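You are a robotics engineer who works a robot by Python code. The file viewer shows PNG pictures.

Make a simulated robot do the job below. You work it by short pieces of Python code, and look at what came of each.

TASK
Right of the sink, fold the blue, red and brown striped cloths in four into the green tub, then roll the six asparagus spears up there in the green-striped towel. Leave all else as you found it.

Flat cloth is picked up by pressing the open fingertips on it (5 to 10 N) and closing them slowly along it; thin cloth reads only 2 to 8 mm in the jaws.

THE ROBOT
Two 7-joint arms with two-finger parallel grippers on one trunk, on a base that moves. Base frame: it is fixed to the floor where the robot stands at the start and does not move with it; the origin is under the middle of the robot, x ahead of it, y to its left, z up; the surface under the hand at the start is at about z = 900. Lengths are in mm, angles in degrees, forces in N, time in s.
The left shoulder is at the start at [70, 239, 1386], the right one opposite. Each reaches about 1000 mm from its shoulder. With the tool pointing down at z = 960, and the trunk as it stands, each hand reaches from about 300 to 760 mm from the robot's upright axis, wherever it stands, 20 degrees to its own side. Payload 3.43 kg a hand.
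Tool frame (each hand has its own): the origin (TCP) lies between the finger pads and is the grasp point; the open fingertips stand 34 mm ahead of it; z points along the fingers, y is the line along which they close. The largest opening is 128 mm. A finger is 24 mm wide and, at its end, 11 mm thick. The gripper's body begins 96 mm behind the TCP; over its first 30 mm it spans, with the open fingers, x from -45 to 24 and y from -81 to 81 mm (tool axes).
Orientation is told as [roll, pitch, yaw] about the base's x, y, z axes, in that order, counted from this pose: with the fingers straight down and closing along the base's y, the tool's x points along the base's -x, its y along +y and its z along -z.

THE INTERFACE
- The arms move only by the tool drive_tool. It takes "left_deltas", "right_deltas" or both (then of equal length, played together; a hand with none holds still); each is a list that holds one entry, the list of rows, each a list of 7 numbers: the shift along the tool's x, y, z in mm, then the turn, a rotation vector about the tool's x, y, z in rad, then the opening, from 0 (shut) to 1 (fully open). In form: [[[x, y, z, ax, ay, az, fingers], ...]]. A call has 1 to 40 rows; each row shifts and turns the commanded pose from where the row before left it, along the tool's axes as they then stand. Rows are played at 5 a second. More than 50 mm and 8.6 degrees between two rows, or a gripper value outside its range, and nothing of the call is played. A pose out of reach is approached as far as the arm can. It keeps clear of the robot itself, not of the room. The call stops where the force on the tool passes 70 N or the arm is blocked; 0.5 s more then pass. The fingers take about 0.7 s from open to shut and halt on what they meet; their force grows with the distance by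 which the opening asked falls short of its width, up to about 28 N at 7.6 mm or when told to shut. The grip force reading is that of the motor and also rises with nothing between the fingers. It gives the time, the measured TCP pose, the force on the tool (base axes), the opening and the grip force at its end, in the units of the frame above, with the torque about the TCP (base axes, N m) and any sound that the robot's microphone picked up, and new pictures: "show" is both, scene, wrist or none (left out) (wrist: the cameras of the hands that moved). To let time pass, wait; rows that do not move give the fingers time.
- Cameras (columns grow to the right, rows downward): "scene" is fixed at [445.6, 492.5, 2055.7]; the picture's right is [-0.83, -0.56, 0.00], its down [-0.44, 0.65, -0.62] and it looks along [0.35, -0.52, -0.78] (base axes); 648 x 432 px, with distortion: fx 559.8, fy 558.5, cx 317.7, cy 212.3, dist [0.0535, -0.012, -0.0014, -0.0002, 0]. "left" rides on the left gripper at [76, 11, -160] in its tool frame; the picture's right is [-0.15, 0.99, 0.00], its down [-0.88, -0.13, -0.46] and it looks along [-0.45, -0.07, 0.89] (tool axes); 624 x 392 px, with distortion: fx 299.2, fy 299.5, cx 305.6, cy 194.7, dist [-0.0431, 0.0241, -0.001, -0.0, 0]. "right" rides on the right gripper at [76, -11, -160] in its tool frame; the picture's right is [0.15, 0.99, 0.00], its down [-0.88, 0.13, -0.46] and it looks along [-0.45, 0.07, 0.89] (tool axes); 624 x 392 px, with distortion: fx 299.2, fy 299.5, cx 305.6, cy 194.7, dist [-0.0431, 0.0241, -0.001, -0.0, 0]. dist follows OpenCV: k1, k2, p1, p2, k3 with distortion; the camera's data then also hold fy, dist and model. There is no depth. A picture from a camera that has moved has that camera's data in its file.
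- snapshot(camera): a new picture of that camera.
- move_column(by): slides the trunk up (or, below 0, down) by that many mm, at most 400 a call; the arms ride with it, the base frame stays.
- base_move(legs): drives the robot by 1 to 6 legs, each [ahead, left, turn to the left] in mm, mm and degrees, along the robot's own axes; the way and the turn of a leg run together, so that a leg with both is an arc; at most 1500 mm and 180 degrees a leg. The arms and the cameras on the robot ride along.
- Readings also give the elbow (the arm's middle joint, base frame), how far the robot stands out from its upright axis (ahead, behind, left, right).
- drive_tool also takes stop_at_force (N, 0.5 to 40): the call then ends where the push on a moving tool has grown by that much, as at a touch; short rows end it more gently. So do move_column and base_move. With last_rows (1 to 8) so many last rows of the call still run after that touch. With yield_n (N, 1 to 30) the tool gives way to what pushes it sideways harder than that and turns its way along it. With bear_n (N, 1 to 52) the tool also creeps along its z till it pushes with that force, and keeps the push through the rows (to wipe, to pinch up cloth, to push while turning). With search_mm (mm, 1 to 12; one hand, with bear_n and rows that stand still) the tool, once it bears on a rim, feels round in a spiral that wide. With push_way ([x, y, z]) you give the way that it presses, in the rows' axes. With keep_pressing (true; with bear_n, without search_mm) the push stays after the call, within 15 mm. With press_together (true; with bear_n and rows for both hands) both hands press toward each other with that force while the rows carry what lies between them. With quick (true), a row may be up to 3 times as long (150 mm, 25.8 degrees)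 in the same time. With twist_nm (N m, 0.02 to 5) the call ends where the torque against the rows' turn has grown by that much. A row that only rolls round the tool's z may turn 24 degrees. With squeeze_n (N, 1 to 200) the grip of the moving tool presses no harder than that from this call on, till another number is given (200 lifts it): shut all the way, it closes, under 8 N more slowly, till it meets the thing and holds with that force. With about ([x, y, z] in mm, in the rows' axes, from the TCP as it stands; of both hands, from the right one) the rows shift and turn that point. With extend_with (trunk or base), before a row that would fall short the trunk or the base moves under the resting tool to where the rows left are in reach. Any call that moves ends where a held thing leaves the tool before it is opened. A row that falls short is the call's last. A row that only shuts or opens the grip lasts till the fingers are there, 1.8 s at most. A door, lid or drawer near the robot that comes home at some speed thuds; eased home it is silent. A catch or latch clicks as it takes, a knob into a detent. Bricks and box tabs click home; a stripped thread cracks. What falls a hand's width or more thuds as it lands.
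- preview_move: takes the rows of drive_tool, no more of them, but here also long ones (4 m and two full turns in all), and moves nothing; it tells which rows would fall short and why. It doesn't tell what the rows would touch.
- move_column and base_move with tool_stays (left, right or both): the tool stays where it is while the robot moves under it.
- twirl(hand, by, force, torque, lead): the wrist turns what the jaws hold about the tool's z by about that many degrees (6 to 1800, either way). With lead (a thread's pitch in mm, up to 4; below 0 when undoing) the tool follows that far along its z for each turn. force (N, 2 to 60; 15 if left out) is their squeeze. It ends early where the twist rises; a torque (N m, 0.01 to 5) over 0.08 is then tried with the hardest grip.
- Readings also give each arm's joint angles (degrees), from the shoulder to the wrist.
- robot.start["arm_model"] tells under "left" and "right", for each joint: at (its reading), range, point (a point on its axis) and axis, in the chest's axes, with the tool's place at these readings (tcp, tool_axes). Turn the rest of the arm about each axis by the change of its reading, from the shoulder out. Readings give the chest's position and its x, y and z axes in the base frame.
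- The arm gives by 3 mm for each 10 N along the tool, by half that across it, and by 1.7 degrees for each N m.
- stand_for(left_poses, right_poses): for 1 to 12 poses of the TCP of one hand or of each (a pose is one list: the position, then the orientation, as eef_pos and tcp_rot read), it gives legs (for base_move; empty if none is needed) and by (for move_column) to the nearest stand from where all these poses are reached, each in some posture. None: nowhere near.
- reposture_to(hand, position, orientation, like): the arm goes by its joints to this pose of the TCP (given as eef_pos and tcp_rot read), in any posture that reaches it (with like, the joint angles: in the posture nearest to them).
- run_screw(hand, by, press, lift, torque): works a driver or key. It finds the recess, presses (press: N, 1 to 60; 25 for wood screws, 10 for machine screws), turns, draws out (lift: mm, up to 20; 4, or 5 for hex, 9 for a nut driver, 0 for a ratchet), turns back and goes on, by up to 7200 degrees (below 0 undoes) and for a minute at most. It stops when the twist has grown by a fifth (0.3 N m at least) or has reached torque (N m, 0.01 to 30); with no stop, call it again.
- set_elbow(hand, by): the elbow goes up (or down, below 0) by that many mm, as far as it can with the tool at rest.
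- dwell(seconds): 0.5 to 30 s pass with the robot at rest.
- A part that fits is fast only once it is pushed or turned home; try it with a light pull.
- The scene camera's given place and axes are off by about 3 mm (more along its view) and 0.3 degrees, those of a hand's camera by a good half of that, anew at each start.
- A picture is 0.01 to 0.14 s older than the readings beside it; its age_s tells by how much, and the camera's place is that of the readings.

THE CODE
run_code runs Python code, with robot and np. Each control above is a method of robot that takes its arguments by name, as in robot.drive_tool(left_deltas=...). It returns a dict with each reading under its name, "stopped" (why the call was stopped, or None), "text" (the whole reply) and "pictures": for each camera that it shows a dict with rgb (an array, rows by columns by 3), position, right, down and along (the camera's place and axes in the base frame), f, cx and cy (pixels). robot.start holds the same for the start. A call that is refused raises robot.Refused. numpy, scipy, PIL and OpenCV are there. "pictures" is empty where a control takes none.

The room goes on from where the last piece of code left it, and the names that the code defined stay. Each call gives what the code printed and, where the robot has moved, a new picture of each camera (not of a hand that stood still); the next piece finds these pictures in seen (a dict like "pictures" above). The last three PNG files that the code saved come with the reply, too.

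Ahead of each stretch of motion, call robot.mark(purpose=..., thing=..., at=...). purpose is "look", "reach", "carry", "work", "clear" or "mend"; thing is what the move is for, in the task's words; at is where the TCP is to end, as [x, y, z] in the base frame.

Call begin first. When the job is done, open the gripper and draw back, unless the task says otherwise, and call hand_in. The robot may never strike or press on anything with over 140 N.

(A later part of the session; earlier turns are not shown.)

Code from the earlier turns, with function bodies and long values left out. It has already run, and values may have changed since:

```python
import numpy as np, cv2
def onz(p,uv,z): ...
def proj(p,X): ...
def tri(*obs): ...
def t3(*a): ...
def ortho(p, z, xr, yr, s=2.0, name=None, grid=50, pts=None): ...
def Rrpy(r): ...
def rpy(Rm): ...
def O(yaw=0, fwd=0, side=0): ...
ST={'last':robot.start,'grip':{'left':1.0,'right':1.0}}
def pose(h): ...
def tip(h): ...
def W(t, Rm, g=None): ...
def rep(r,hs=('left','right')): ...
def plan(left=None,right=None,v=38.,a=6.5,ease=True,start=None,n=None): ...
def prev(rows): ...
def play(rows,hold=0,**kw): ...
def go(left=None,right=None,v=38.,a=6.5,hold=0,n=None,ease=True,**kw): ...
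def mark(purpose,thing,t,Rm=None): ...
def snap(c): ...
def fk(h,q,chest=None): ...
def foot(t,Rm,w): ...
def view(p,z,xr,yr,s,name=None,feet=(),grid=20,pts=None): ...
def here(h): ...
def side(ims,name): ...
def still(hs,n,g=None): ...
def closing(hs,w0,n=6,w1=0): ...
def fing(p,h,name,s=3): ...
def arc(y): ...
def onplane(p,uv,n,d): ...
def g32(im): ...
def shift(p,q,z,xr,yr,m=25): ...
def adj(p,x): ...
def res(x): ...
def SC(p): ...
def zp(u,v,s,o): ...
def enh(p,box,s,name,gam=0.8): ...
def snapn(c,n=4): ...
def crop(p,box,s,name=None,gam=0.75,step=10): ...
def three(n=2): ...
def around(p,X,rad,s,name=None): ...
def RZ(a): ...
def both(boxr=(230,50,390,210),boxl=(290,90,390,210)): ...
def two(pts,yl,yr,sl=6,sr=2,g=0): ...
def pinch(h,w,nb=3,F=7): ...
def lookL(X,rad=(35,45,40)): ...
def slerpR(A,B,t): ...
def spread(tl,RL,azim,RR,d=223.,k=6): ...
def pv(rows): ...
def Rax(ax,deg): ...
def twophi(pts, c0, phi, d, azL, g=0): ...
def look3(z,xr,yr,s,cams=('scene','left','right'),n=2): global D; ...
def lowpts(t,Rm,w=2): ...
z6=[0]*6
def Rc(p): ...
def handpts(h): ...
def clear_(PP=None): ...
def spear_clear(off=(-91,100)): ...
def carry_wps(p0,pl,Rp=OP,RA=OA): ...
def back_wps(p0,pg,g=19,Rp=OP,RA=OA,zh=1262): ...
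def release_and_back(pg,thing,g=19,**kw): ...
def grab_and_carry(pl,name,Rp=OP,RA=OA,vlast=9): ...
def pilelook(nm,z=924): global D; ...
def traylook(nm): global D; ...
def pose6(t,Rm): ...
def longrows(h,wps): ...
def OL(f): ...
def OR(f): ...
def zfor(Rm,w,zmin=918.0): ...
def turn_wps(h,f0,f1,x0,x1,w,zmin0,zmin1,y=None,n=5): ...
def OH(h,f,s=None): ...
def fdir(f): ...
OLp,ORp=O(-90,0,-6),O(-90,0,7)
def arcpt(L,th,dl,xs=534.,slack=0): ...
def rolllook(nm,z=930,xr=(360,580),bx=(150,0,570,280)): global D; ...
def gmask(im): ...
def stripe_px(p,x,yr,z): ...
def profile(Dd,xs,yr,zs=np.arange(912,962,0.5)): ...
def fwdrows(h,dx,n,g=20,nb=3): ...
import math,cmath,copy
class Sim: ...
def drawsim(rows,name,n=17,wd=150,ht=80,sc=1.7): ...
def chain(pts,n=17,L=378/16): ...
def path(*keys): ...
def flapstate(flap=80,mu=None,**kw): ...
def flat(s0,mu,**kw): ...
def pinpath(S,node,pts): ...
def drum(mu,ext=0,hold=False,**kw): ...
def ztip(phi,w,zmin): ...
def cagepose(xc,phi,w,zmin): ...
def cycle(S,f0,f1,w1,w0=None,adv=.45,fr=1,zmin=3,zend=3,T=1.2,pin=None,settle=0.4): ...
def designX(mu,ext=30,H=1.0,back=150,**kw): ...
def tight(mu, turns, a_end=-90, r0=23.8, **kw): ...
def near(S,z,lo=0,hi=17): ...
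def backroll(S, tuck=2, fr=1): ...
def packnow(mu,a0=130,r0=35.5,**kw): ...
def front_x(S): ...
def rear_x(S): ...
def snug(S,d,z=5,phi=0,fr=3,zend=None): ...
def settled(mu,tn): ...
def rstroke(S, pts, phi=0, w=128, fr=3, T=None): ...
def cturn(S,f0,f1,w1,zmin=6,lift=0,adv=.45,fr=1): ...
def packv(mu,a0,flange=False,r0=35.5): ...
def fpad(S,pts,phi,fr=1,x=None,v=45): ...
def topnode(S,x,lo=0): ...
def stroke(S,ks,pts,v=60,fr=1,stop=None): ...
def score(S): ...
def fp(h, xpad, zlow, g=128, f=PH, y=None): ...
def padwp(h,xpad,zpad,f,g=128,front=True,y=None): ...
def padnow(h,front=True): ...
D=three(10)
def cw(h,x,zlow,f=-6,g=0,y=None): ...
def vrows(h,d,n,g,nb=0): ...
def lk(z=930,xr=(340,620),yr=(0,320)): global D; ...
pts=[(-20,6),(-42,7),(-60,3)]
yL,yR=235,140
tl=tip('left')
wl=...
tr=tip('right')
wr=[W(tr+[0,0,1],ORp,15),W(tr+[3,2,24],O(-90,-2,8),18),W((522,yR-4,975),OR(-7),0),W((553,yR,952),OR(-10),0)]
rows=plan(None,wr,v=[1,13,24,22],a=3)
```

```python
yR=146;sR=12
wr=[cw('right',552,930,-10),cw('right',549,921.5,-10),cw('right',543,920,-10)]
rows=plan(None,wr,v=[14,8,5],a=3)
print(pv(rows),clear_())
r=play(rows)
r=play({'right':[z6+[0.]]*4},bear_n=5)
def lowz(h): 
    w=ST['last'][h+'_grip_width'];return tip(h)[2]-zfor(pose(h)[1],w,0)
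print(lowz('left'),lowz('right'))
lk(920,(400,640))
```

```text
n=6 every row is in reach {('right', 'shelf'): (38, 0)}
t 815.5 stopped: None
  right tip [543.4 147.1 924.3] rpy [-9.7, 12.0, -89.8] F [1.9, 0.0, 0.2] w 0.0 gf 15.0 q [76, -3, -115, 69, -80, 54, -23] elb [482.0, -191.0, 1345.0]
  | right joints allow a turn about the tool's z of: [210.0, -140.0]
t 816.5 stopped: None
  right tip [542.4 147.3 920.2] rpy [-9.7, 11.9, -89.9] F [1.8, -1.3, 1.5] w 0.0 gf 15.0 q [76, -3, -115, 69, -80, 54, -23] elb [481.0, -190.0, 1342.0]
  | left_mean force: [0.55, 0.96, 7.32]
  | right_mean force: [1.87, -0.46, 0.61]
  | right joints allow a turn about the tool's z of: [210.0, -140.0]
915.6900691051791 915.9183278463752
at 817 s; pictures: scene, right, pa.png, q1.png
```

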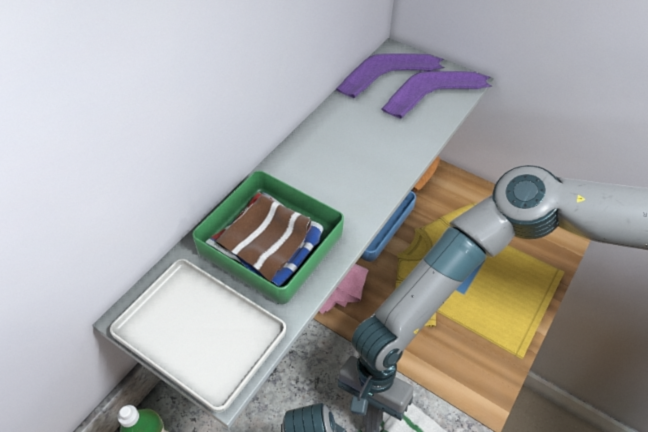

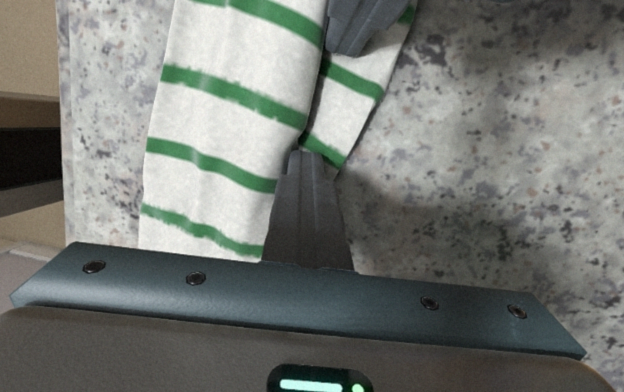

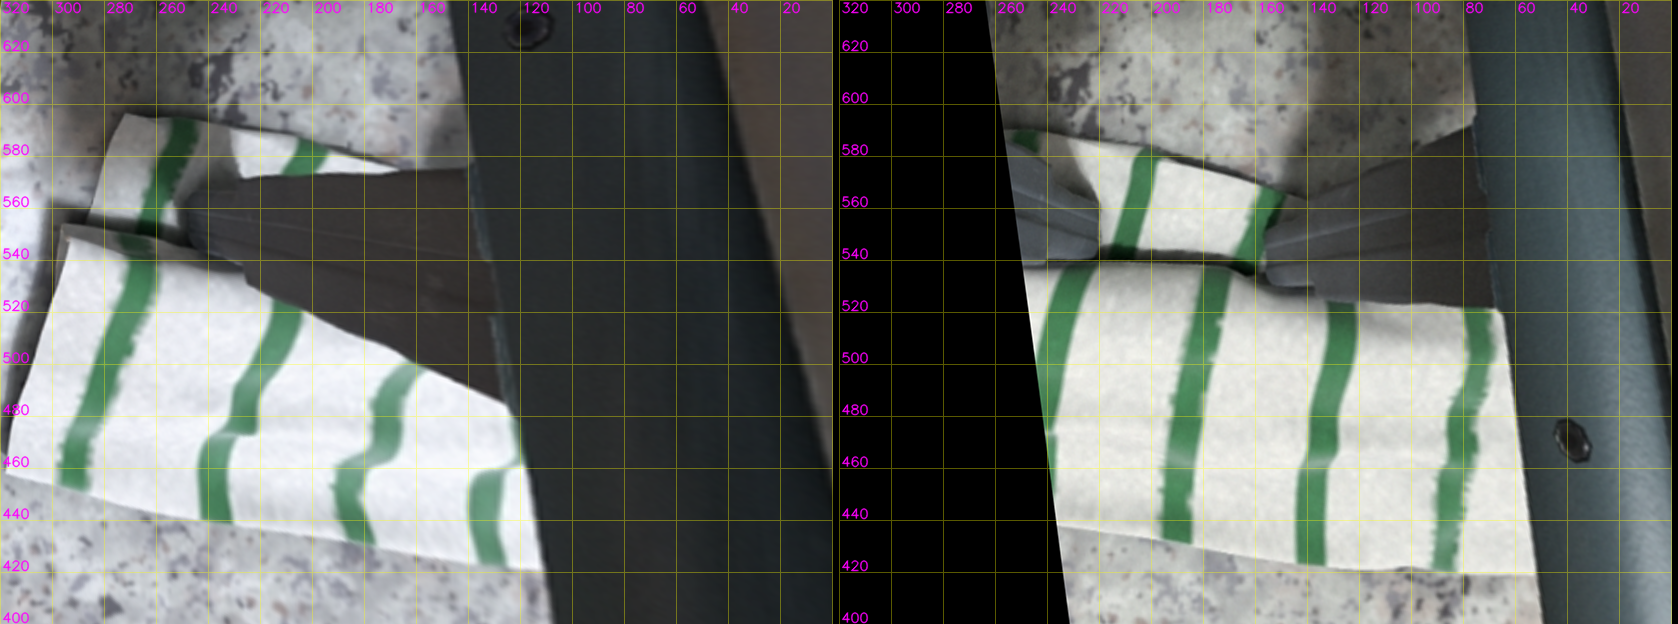

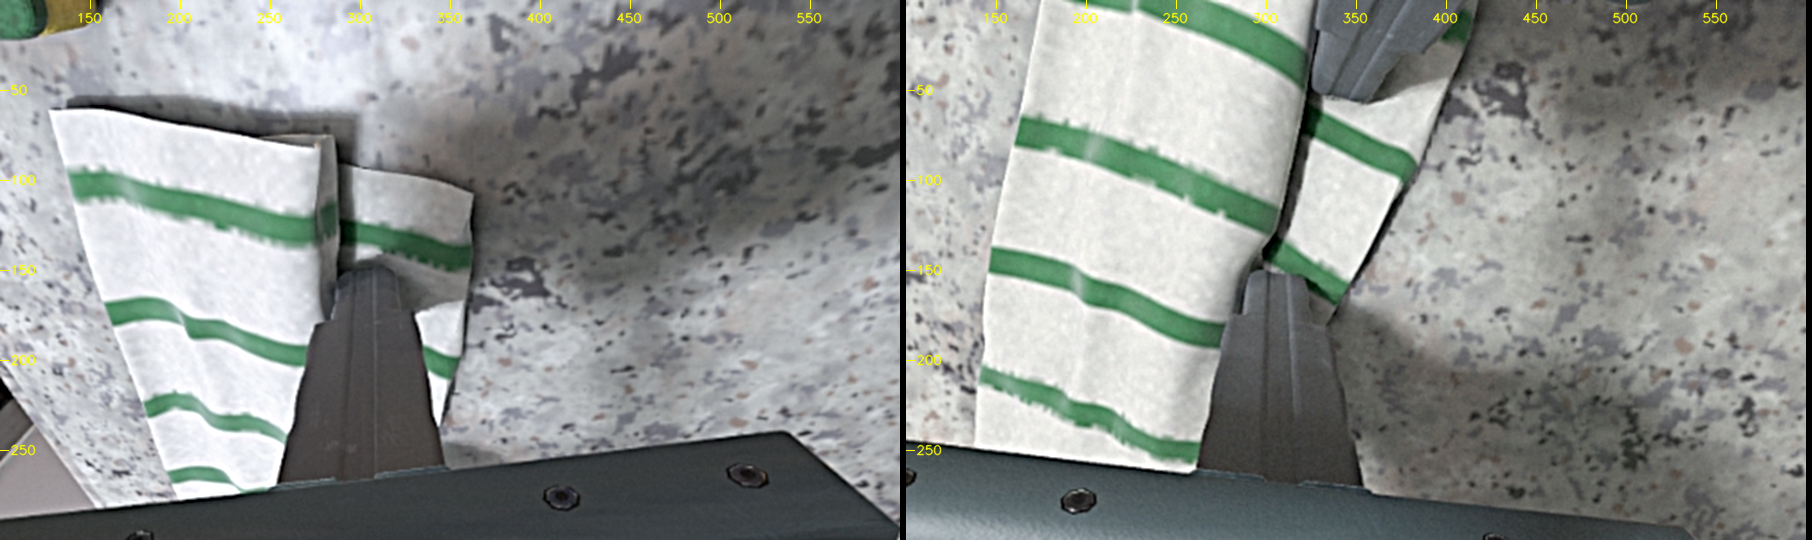

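```python
def pinx(h):
    w=ST['last'][h+'_grip_width'];Rm=pose(h)[1];u=Rm[:,1]*np.sign(Rm[0,1]);return (tip(h)+u*(w/2+11))[0]
def scr(h,xp,w,z,y,cl=4.8):
    f=-min(10,math.degrees(math.asin(cl/(w+11))));Rm=OH(h,f)
    return W((xp-(w/2+11)*math.cos(math.radians(f)),y,zfor(Rm,w,z)),Rm,w)
zl,zr=lowz('left'),lowz('right')-1.2;xl,xr=pinx('left'),pinx('right');yl,yr=tip('left')[1],tip('right')[1]
r=play({'right':[[0,0,1.2,0,0,0,0.]]},hold=0);zr=lowz('right')
us=np.linspace(0,1,8)[1:]
wl=[scr('left',xl+3*u,38*u,zl+0.3*u,yl) for u in us];wr=[scr('right',xr+14*u,47*u,zr,yr+2*u) for u in us]
rows=plan(wl,wr,ease=False,n=7)
print(pv(rows),clear_())
mark('work','green-striped towel roll',wl[-1][0],wl[-1][1])
r=play(rows,hold=1)
print(lowz('left'),lowz('right'),pinx('left'),pinx('right'))
lk(920,(400,640))
```

```text
t 817.1 stopped: None
  right tip [542.6 147.5 919.9] rpy [-9.7, 11.9, -89.9] F [0.8, -1.9, 4.8] w 0.0 gf 14.7 q [76, -3, -115, 69, -80, 54, -23] elb [480.0, -189.0, 1342.0]
  | right joints allow a turn about the tool's z of: [210.0, -140.0]
n=7 every row is in reach {('left', 'shelf'): (33, 0), ('left', 'tray'): (44, 0)}
t 818.8 stopped: None
  left tip [541.  232.4 920.6] rpy [-5.4, -9.4, -90.2] F [2.3, -0.1, 5.6] w 37.7 gf 0.0 q [66, 45, -98, 96, 80, -64, -38] elb [368.0, 517.0, 1322.0]
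  right tip [533.6 149.6 921.2] rpy [-4.9, 12.0, -89.7] F [1.9, 0.5, 4.6] w 47.3 gf 0.1 q [78, -2, -119, 76, -88, 49, -12] elb [485.0, -192.0, 1357.0]
  | left joints allow a turn about the tool's z of: [130.0, -210.0]
  | right joints allow a turn about the tool's z of: [200.0, -150.0]
915.874089425847 915.7745659175935 570.6967810589487 568.0786559757232
at 819 s; pictures: scene, right, left, pa.png, q1.png
```

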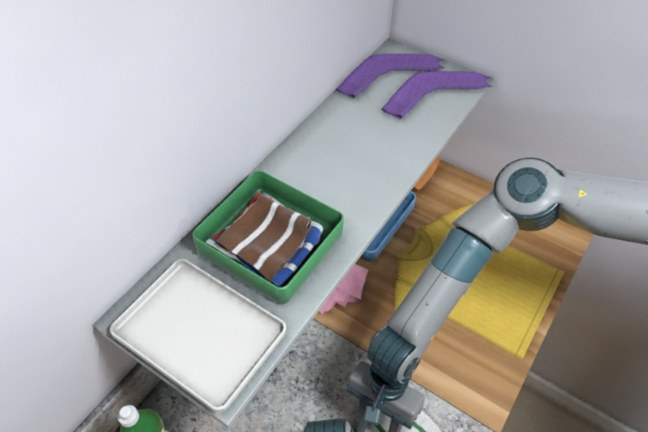

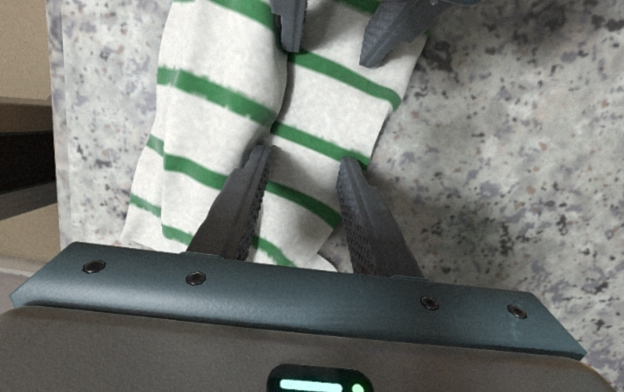

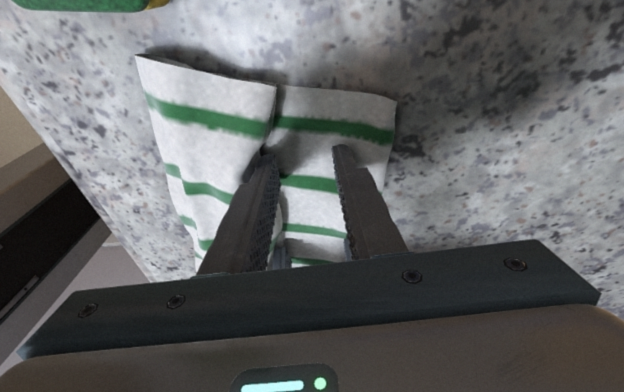

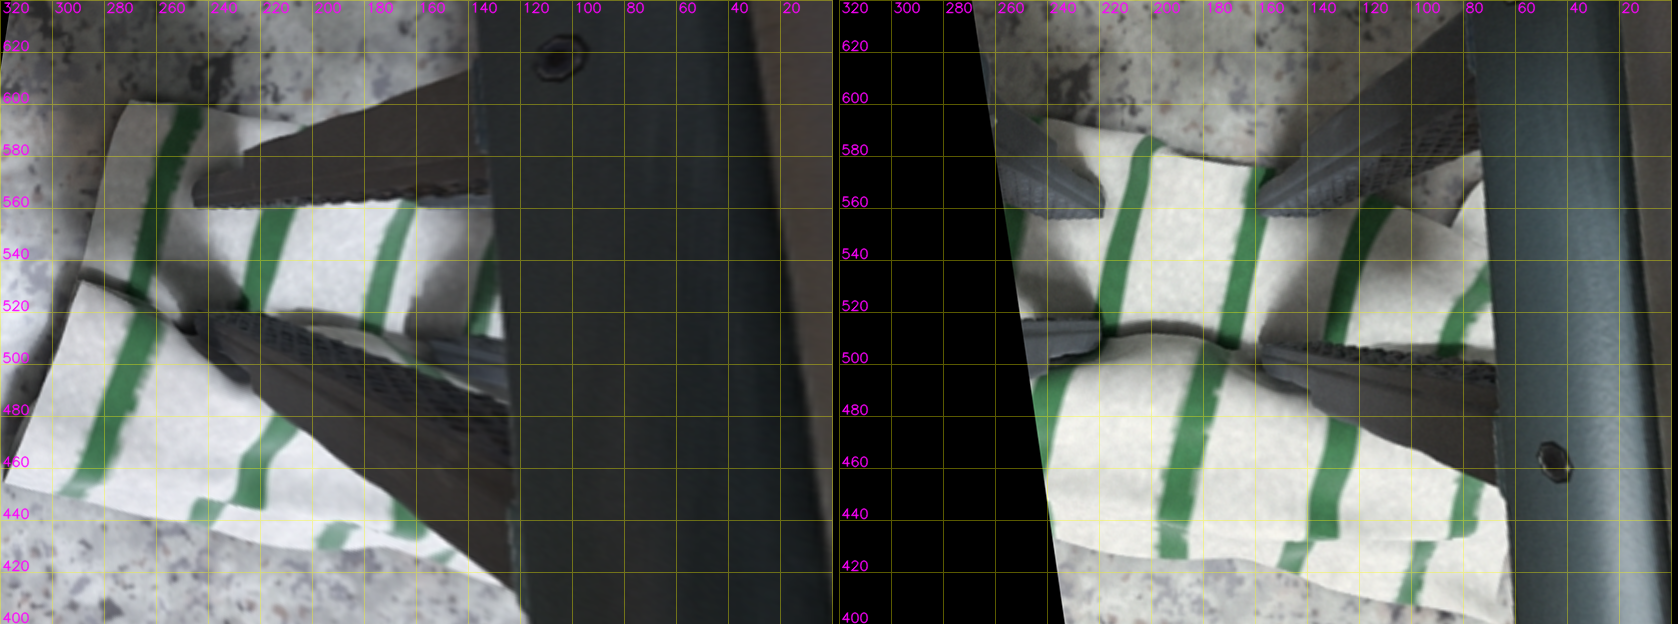

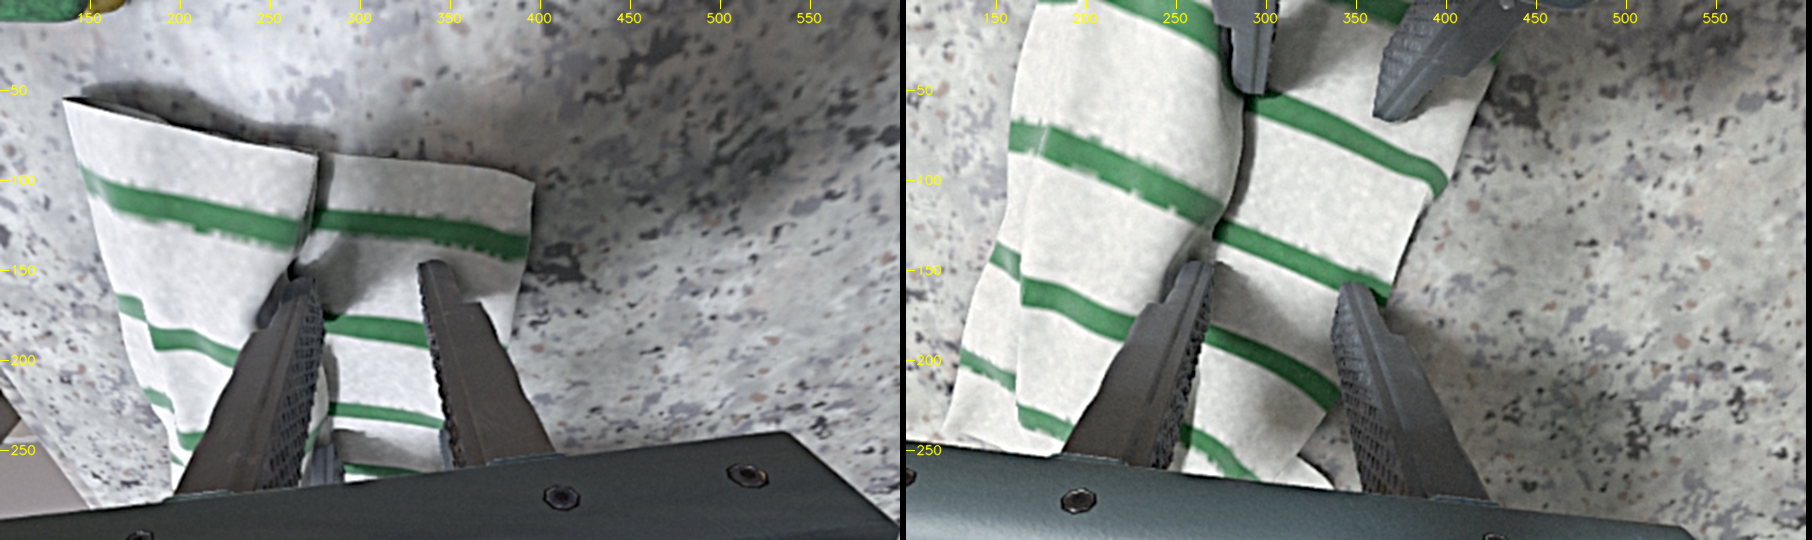

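```python
sR=10;zr0=lowz('right')
wr=[scr('right',566,46,zr0+4,149),scr('right',545,24,zr0+6,135),scr('right',524,2,zr0+5,118),scr('right',520,0,zr0+1.5,113)]
rows=plan(None,wr,v=[4,10,10,5],a=3)
print(pv(rows),clear_())
mark('work','green-striped towel',wr[-1][0],wr[-1][1])
r=play(rows)
r=play({'right':[z6+[0.]]*5},bear_n=8)
print(lowz('left'),lowz('right'),pinx('left'),pinx('right'))
zl,zr=lowz('left')-0.6,lowz('right');xl,xr=pinx('left'),pinx('right');yl,yr=tip('left')[1],tip('right')[1]
us=np.linspace(0,1,9)[1:]
wl=[scr('left',xl+24*u,38+28*u,zl,yl+2*u) for u in us];wr=[scr('right',xr+46*u,50*u,zr,yr-3*u) for u in us]
rows=plan(wl,wr,ease=False,n=8)
print(pv(rows),clear_())
mark('work','green-striped towel roll',wl[-1][0],wl[-1][1])
r=play(rows,hold=1)
print(lowz('left'),lowz('right'),pinx('left'),pinx('right'))
lk(920,(400,640))
```

```text
n=8 every row is in reach {}
t 821.0 stopped: None
  right tip [508.1 112.9 920.7] rpy [-9.9, 10.1, -90.2] F [1.8, 1.1, 1.3] w 5.7 gf 0.7 q [78, 1, -118, 80, -84, 52, -14] elb [487.0, -220.0, 1356.0]
  | right joints allow a turn about the tool's z of: [200.0, -150.0]
t 822.2 stopped: None
  right tip [507.7 113.2 919.8] rpy [-9.8, 10.0, -90.3] F [1.3, -1.0, 7.3] w 1.8 gf 16.5 q [78, 1, -118, 80, -84, 52, -14] elb [487.0, -219.0, 1355.0]
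  | left_mean force: [2.05, -0.25, 5.85]
  | right_mean force: [0.48, -0.81, 5.77]
  | right joints allow a turn about the tool's z of: [190.0, -150.0]
915.8284836397777 915.7266311160536 570.0327340396074 519.4714534558195
n=8 every row is in reach {}
t 824.2 stopped: None
  left tip [548.  234.1 920.2] rpy [-3.5, -8.6, -89.7] F [-2.2, -0.2, 8.3] w 65.0 gf 0.1 q [66, 44, -97, 97, 77, -64, -36] elb [368.0, 517.0, 1322.0]
  right tip [528.6 111.5 920.3] rpy [-4.5, 10.2, -89.7] F [-2.9, 1.0, 7.9] w 49.1 gf 0.1 q [80, 1, -120, 81, -90, 49, -10] elb [489.0, -219.0, 1364.0]
  | left joints allow a turn about the tool's z of: [130.0, -210.0]
  | right joints allow a turn about the tool's z of: [180.0, -160.0]
915.8248099554831 915.4703477163326 591.3712969496924 564.0383385918715
at 824 s; pictures: scene, right, left, pa.png, q1.png
```

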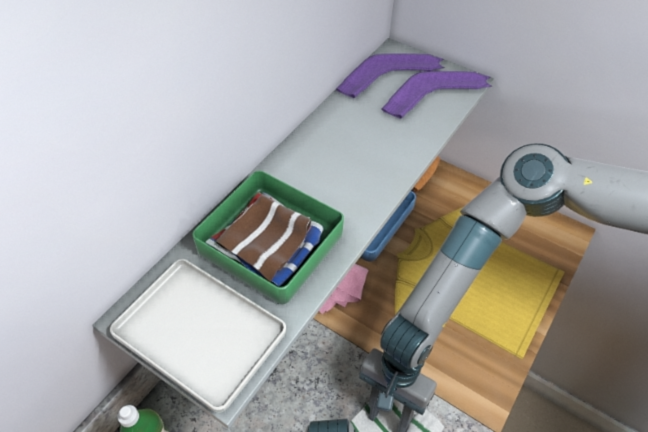

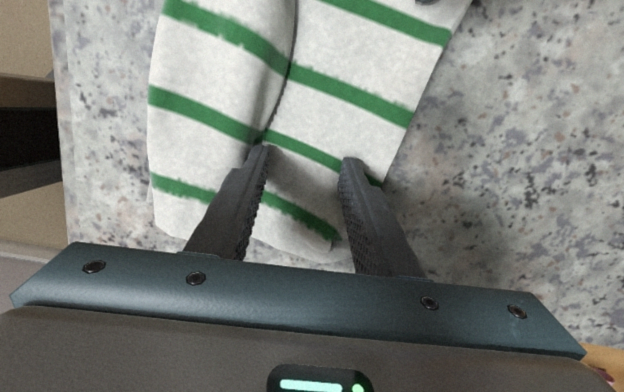

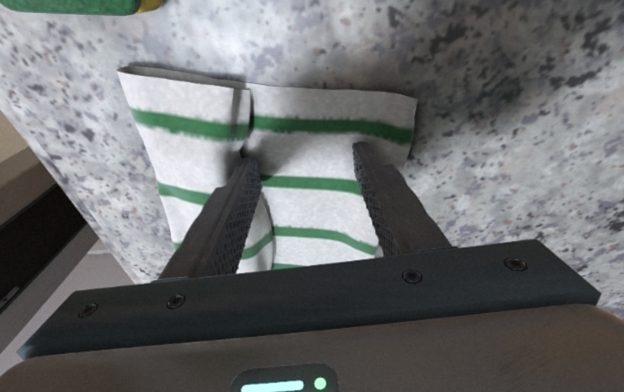

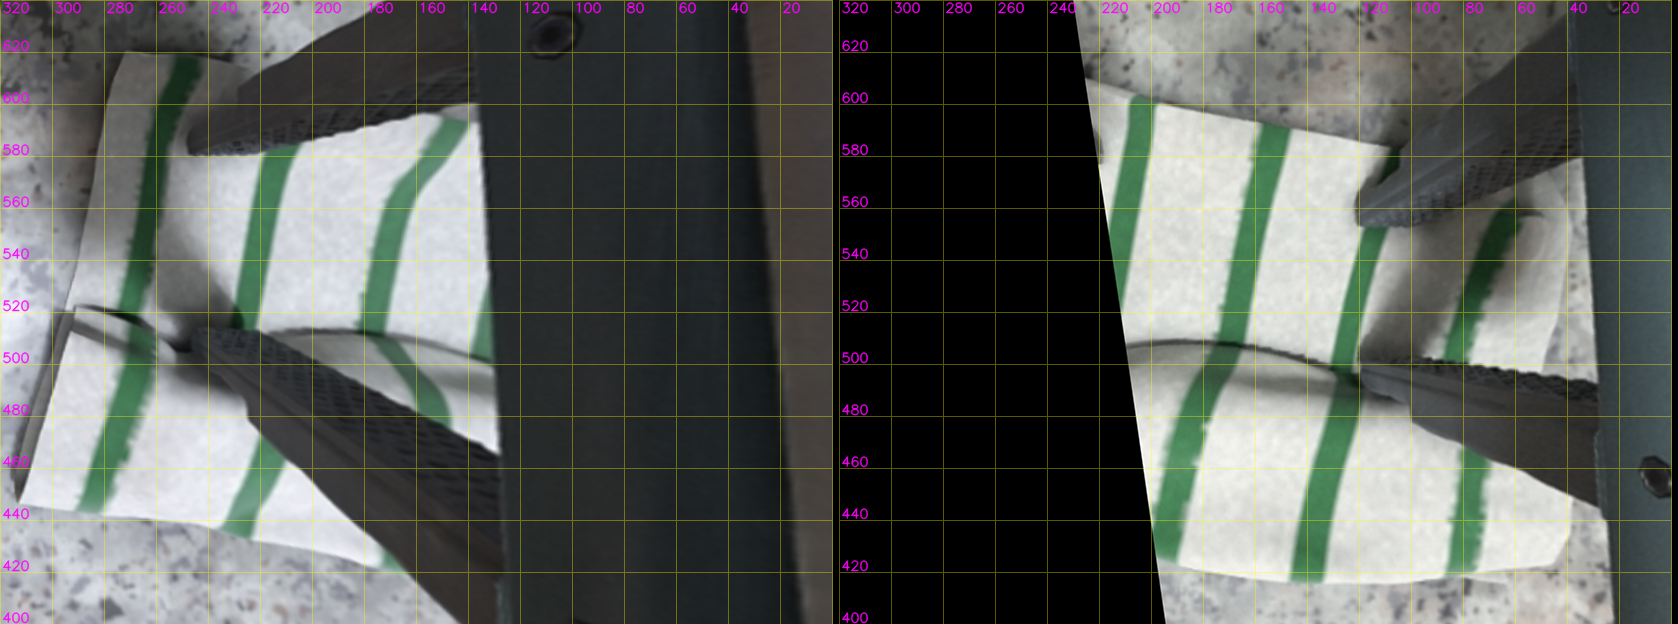

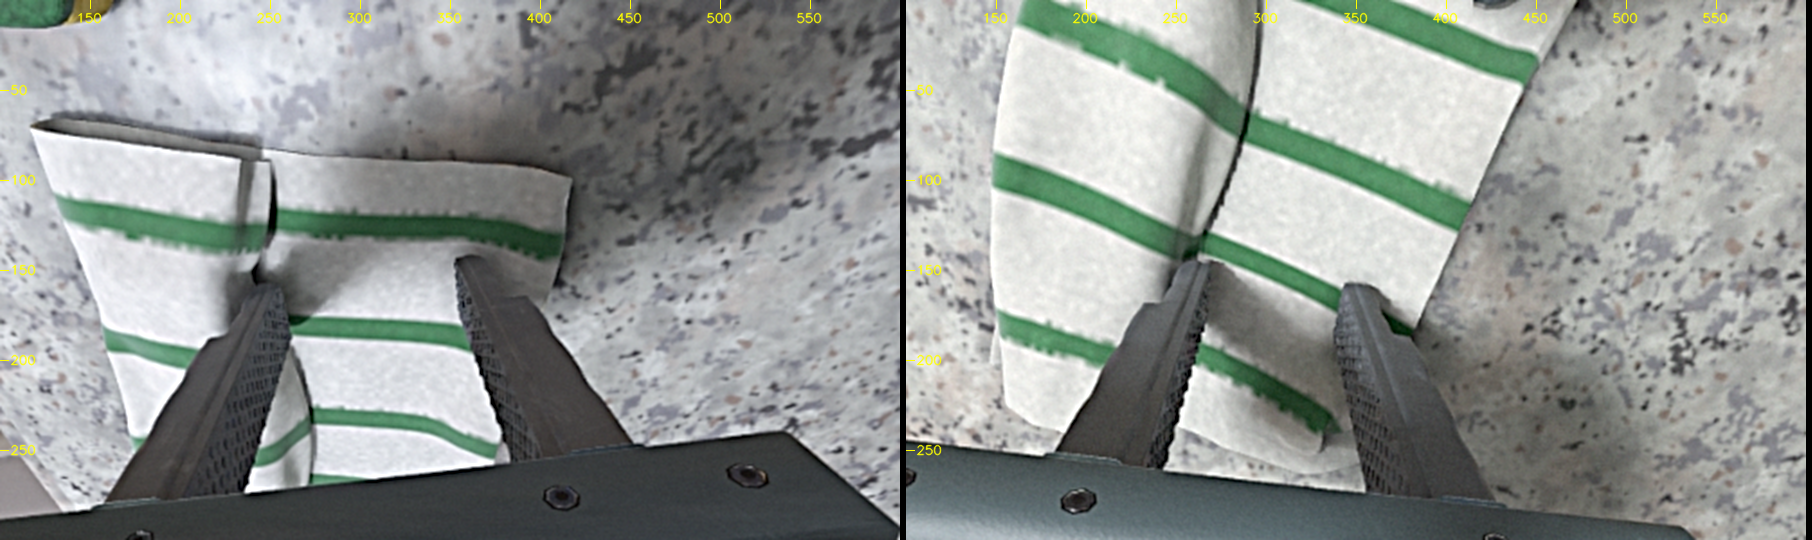

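```python
zl,zr=lowz('left'),lowz('right');xl,xr=pinx('left'),pinx('right');yl,yr=tip('left')[1],tip('right')[1]
wl=[scr('left',xl,w_,zl,yl,cl=4.5) for w_ in (66,66,70)];wr=[scr('right',xr,w_,zr,yr,cl=4.5) for w_ in (55,60,65)]
rows=plan(wl,wr,ease=False,n=3)
for k,g_ in enumerate((66,66,70)): rows['left'][k][6]=g_/128
for k,g_ in enumerate((55,60,65)): rows['right'][k][6]=g_/128
print(pv(rows),clear_())
mark('work','green-striped towel roll',wl[-1][0],wl[-1][1])
r=play(rows,hold=1)
print(lowz('left'),lowz('right'),pinx('left'),pinx('right'))
lk(920,(400,640))
print(profile(D,range(430,520,6),(165,215),np.arange(912,975,.5)))
```

```text
n=3 every row is in reach {}
t 825.4 stopped: None
  left tip [547.6 234.6 920.2] rpy [-3.0, -9.1, -90.2] F [0.7, -1.1, 6.3] w 69.7 gf 0.0 q [66, 45, -97, 97, 77, -63, -36] elb [365.0, 520.0, 1322.0]
  right tip [523.1 111.3 920. ] rpy [-3.1, 9.9, -89.9] F [3.2, 1.2, 6.5] w 64.7 gf 0.0 q [80, 1, -121, 84, -93, 48, -5] elb [490.0, -219.0, 1369.0]
  | left joints allow a turn about the tool's z of: [130.0, -210.0]
  | right joints allow a turn about the tool's z of: [180.0, -160.0]
915.9066413985985 915.582737967627 593.3874039708335 566.3369308795275
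[(490, 927.8, 171.8), (496, 921.4, 170.6)]
at 825 s; pictures: scene, right, left, pa.png, q1.png
```

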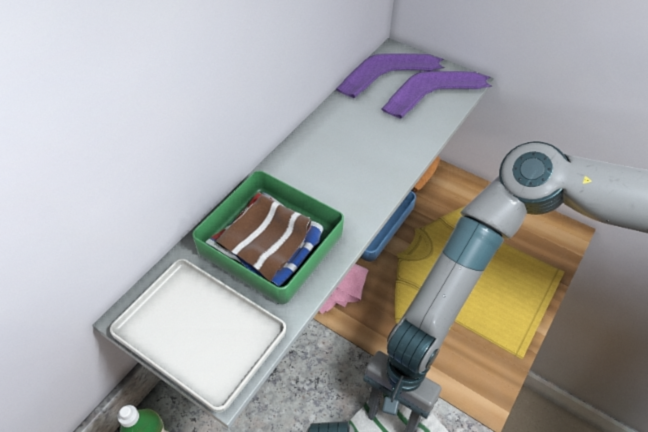

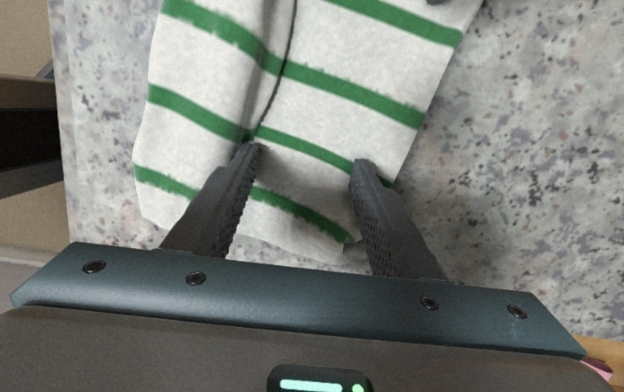

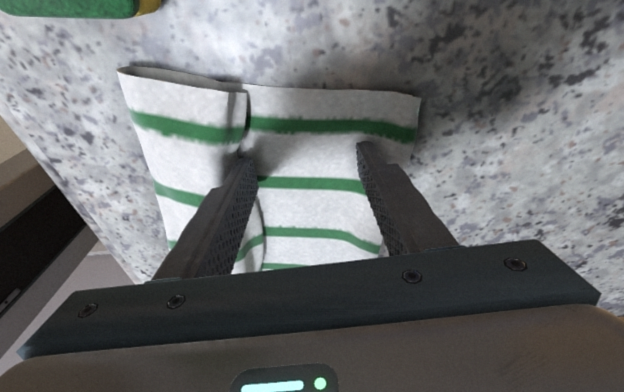

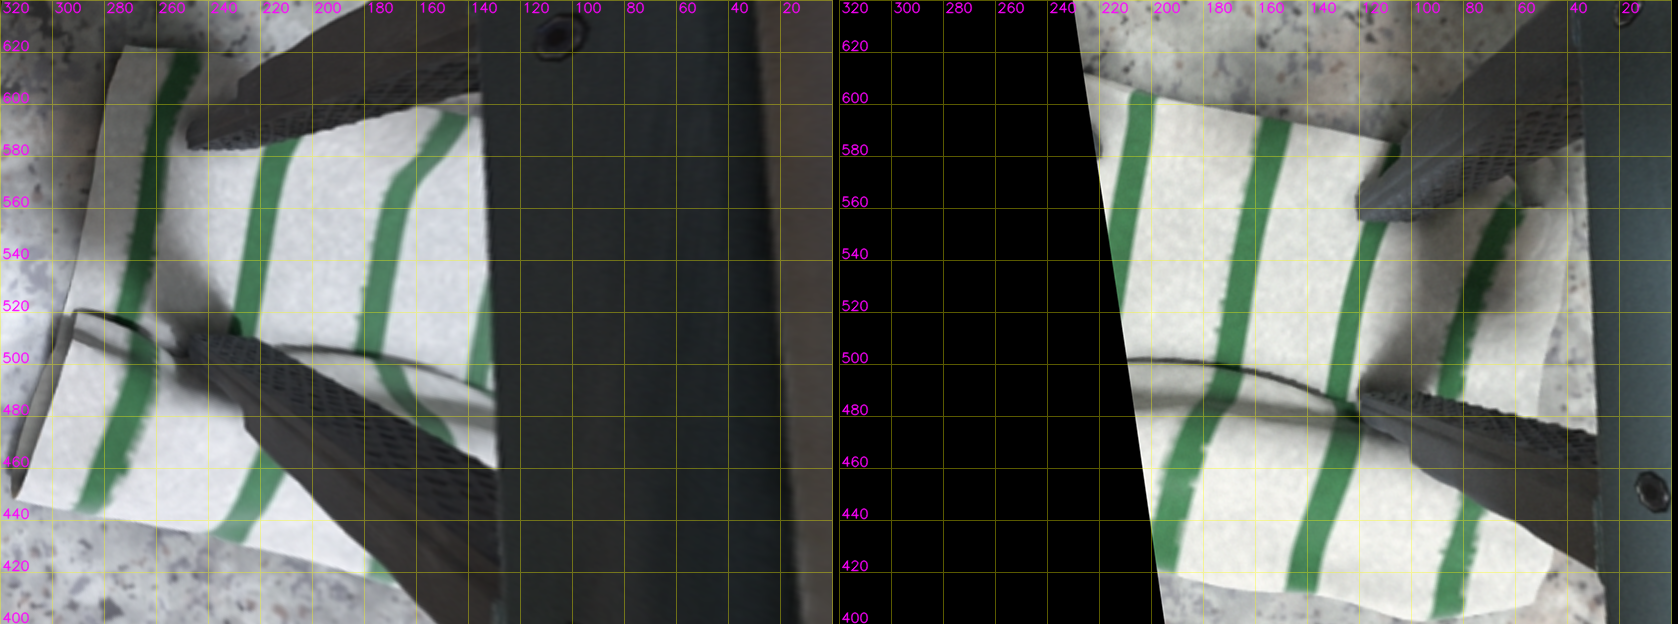

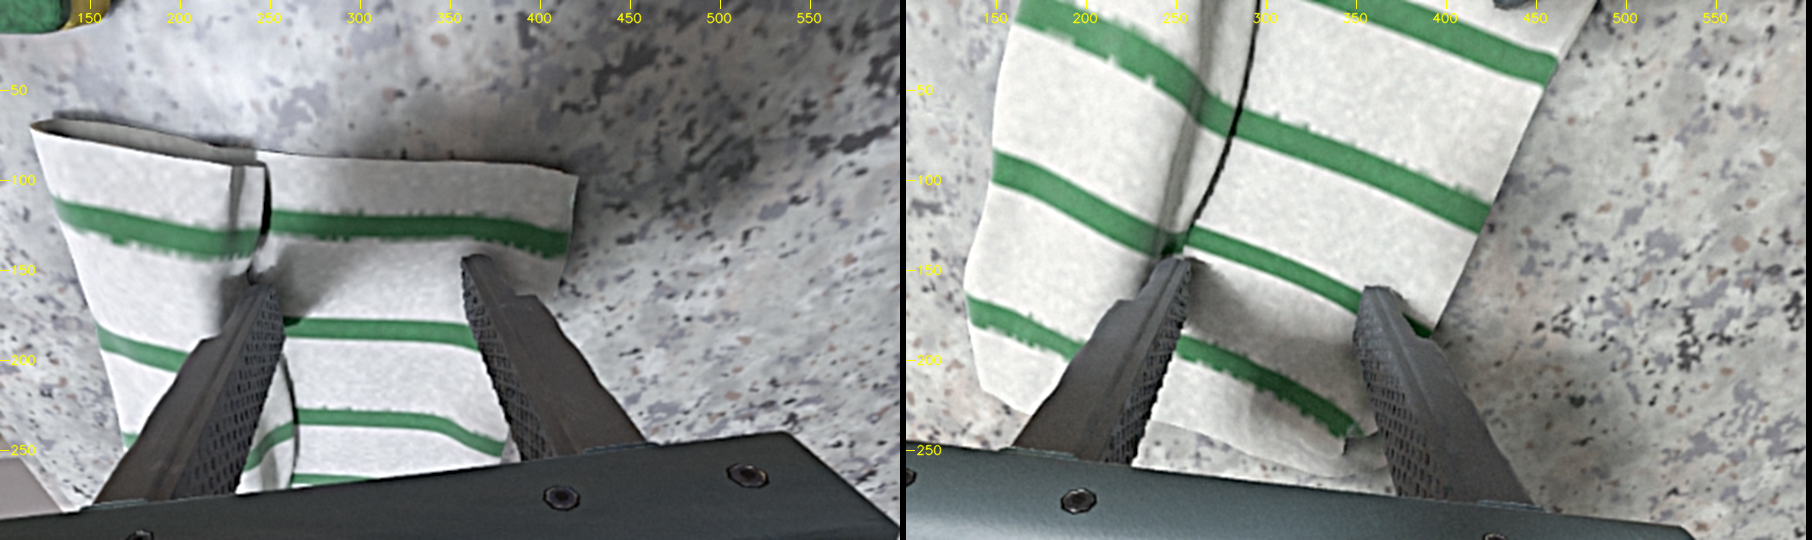

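```python
HL,HR=O(-102,0,-6),O(-102,0,7)
tl,tr=tip('left'),tip('right')
wl=[W(tl+[2,0,4],pose('left')[1],60),W(tl+[12,-1,14],O(-93,-2,-8),50),W((600,224,948),HL,32)]
wr=[W(tr+[2,0,4],pose('right')[1],55),W(tr+[12,-1,14],O(-93,-2,9),46),W((573,102,948),HR,32)]
rows=plan(wl,wr,v=[3,9,18],a=4)
print(pv(rows),clear_())
mark('reach','green-striped towel',(604,222,919),HL)
r=play(rows)
lk(920,(400,660))
print(profile(D,range(430,600,6),(160,205),np.arange(912,975,.5)))
```

```text
n=7 every row is in reach {('left', 'shelf'): (43, 7)}
t 827.6 stopped: None
  left tip [599.1 224.8 944.4] rpy [0.5, -6.1, -101.8] F [0.0, -0.7, -0.2] w 32.0 gf 0.1 q [70, 41, -98, 92, 78, -66, -48] elb [395.0, 494.0, 1338.0]
  right tip [571.5 101.  945.1] rpy [-2.1, 6.6, -102.5] F [0.3, 0.5, -0.3] w 34.1 gf 0.1 q [83, 0, -120, 79, -90, 53, 3] elb [493.0, -214.0, 1388.0]
  | left joints allow a turn about the tool's z of: [120.0, -220.0]
  | right joints allow a turn about the tool's z of: [170.0, -170.0]
[(436, 939.8, 191.7), (442, 939.6, 191.0), (448, 939.6, 188.6), (454, 940.6, 187.1), (460, 942.9, 185.8), (466, 944.9, 183.8), (472, 945.7, 182.5), (478, 943.3, 179.7), (484, 940.4, 177.4), (490, 935.2, 174.7), (550, 930.2, 162.8), (556, 912.5, 162.5), (562, 916.6, 163.2), (568, 943.1, 182.4), (574, 959.2, 193.8), (580, 963.4, 195.0), (586, 915.2, 202.8), (592, 923.3, 203.6), (598, 920.2, 200.7)]
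at 828 s; pictures: scene, right, left, pa.png, q1.png
```

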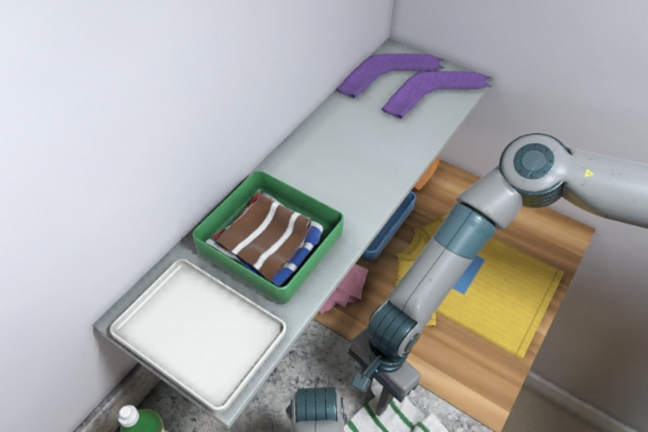

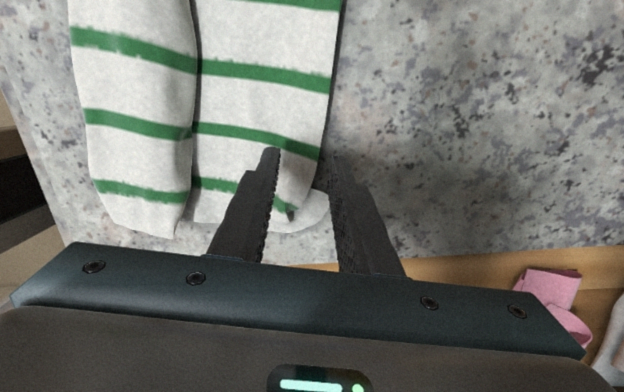

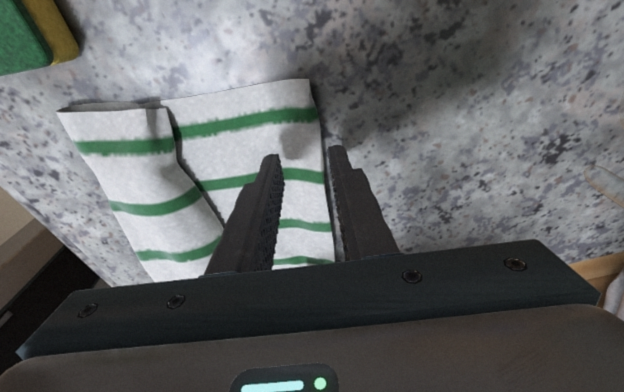

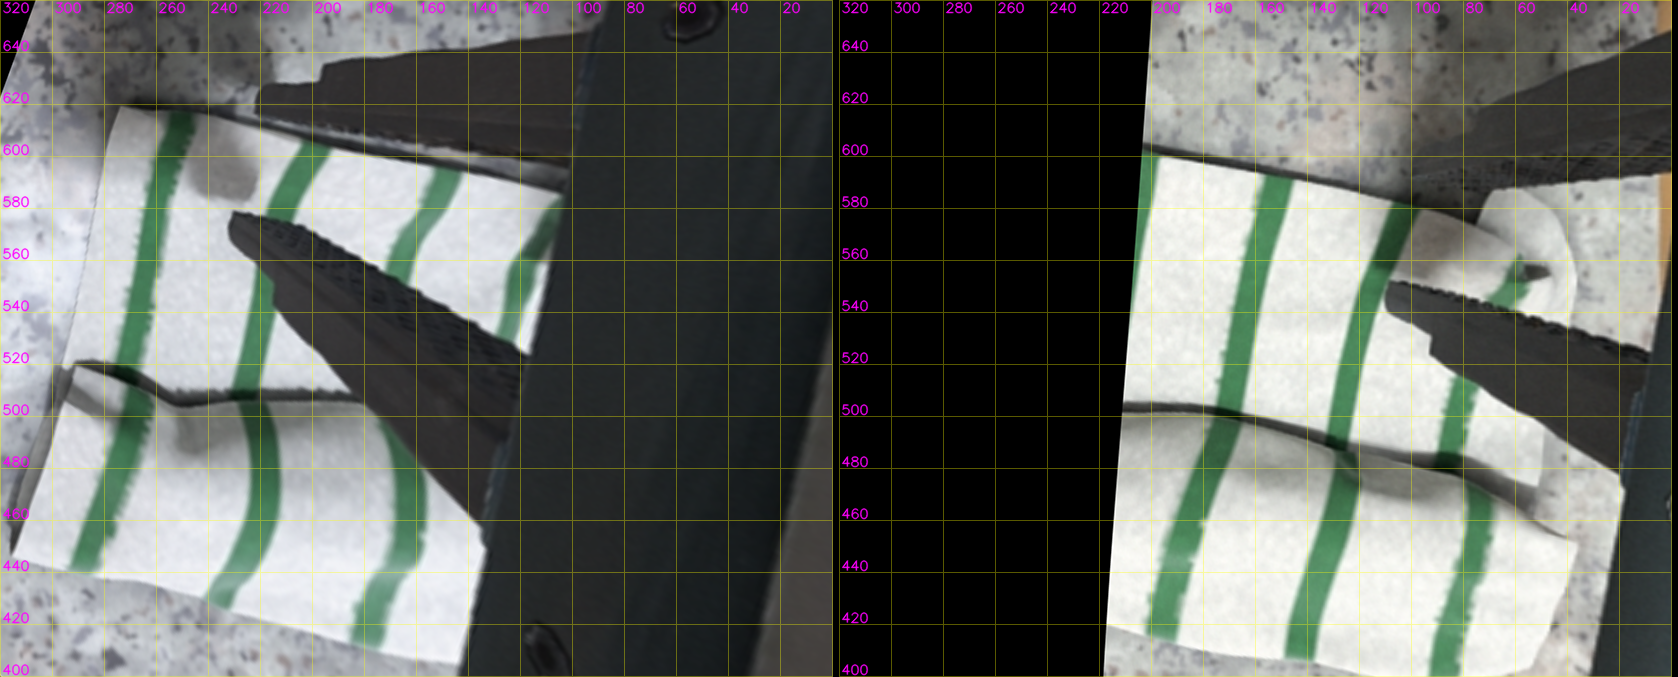

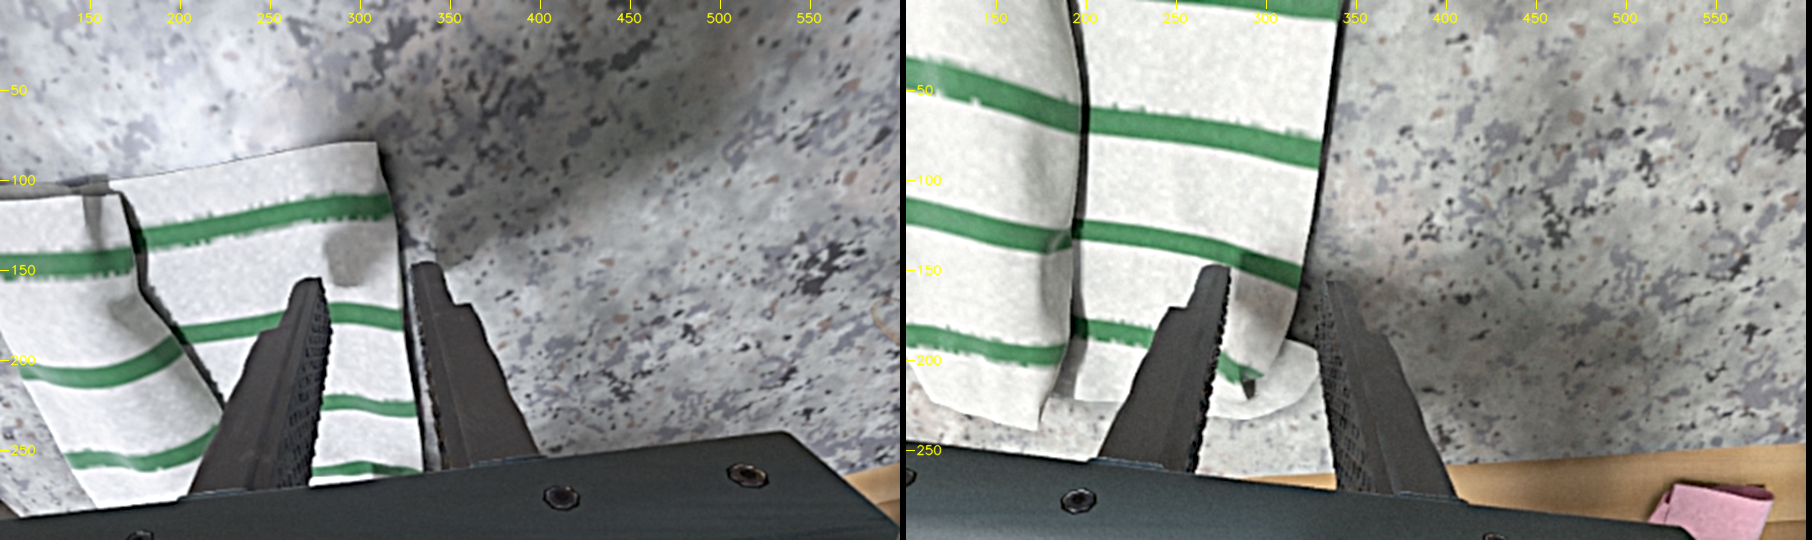

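```python
wl=[W((600,224,930),HL,32),W((600.5,224,919.5),HL,32)]
wr=[W((571.5,101,930),HR,32),W((571.5,101,919.5),HR,32)]
rows=plan(wl,wr,v=[10,7],a=4)
print(pv(rows),clear_())
r=play(rows)
seq=[z6+[32/128]]*3+[z6+[18/128],z6+[0.]]
mark('work','green-striped towel',wl[-1][0],HL)
r=play({'left':seq,'right':seq},bear_n=6,squeeze_n=200)
lk(920,(400,660))
```

```text
n=5 every row is in reach {('left', 'shelf'): (41, 0)}
t 829.2 stopped: None
  left tip [600.1 224.  918.9] rpy [1.4, -5.9, -102.4] F [0.0, -0.5, -0.1] w 32.0 gf 0.0 q [68, 40, -98, 90, 75, -63, -48] elb [393.0, 488.0, 1324.0]
  right tip [571.3 101.5 918.4] rpy [-1.2, 6.8, -101.9] F [0.7, 0.7, 0.5] w 31.2 gf 0.1 q [80, 0, -121, 77, -93, 51, 3] elb [489.0, -209.0, 1370.0]
  | left joints allow a turn about the tool's z of: [120.0, -230.0]
  | right joints allow a turn about the tool's z of: [170.0, -170.0]
t 831.6 stopped: None
  left tip [600.2 223.  917.4] rpy [1.5, -5.6, -102.4] F [-0.3, -1.6, 5.2] w 3.4 gf 18.3 q [68, 39, -98, 90, 75, -63, -48] elb [394.0, 486.0, 1323.0]
  right tip [571.4 102.3 916.9] rpy [-1.4, 7.0, -102.0] F [-0.9, 1.1, 4.3] w 2.3 gf 28.0 q [80, 0, -121, 76, -92, 51, 2] elb [489.0, -208.0, 1367.0]
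  | left_mean force: [-0.29, -0.34, 5.33]
  | right_mean force: [-0.3, 0.43, 5.44]
  | left joints allow a turn about the tool's z of: [120.0, -230.0]
  | right joints allow a turn about the tool's z of: [170.0, -170.0]
at 832 s; pictures: scene, right, left, pa.png, q1.png
```

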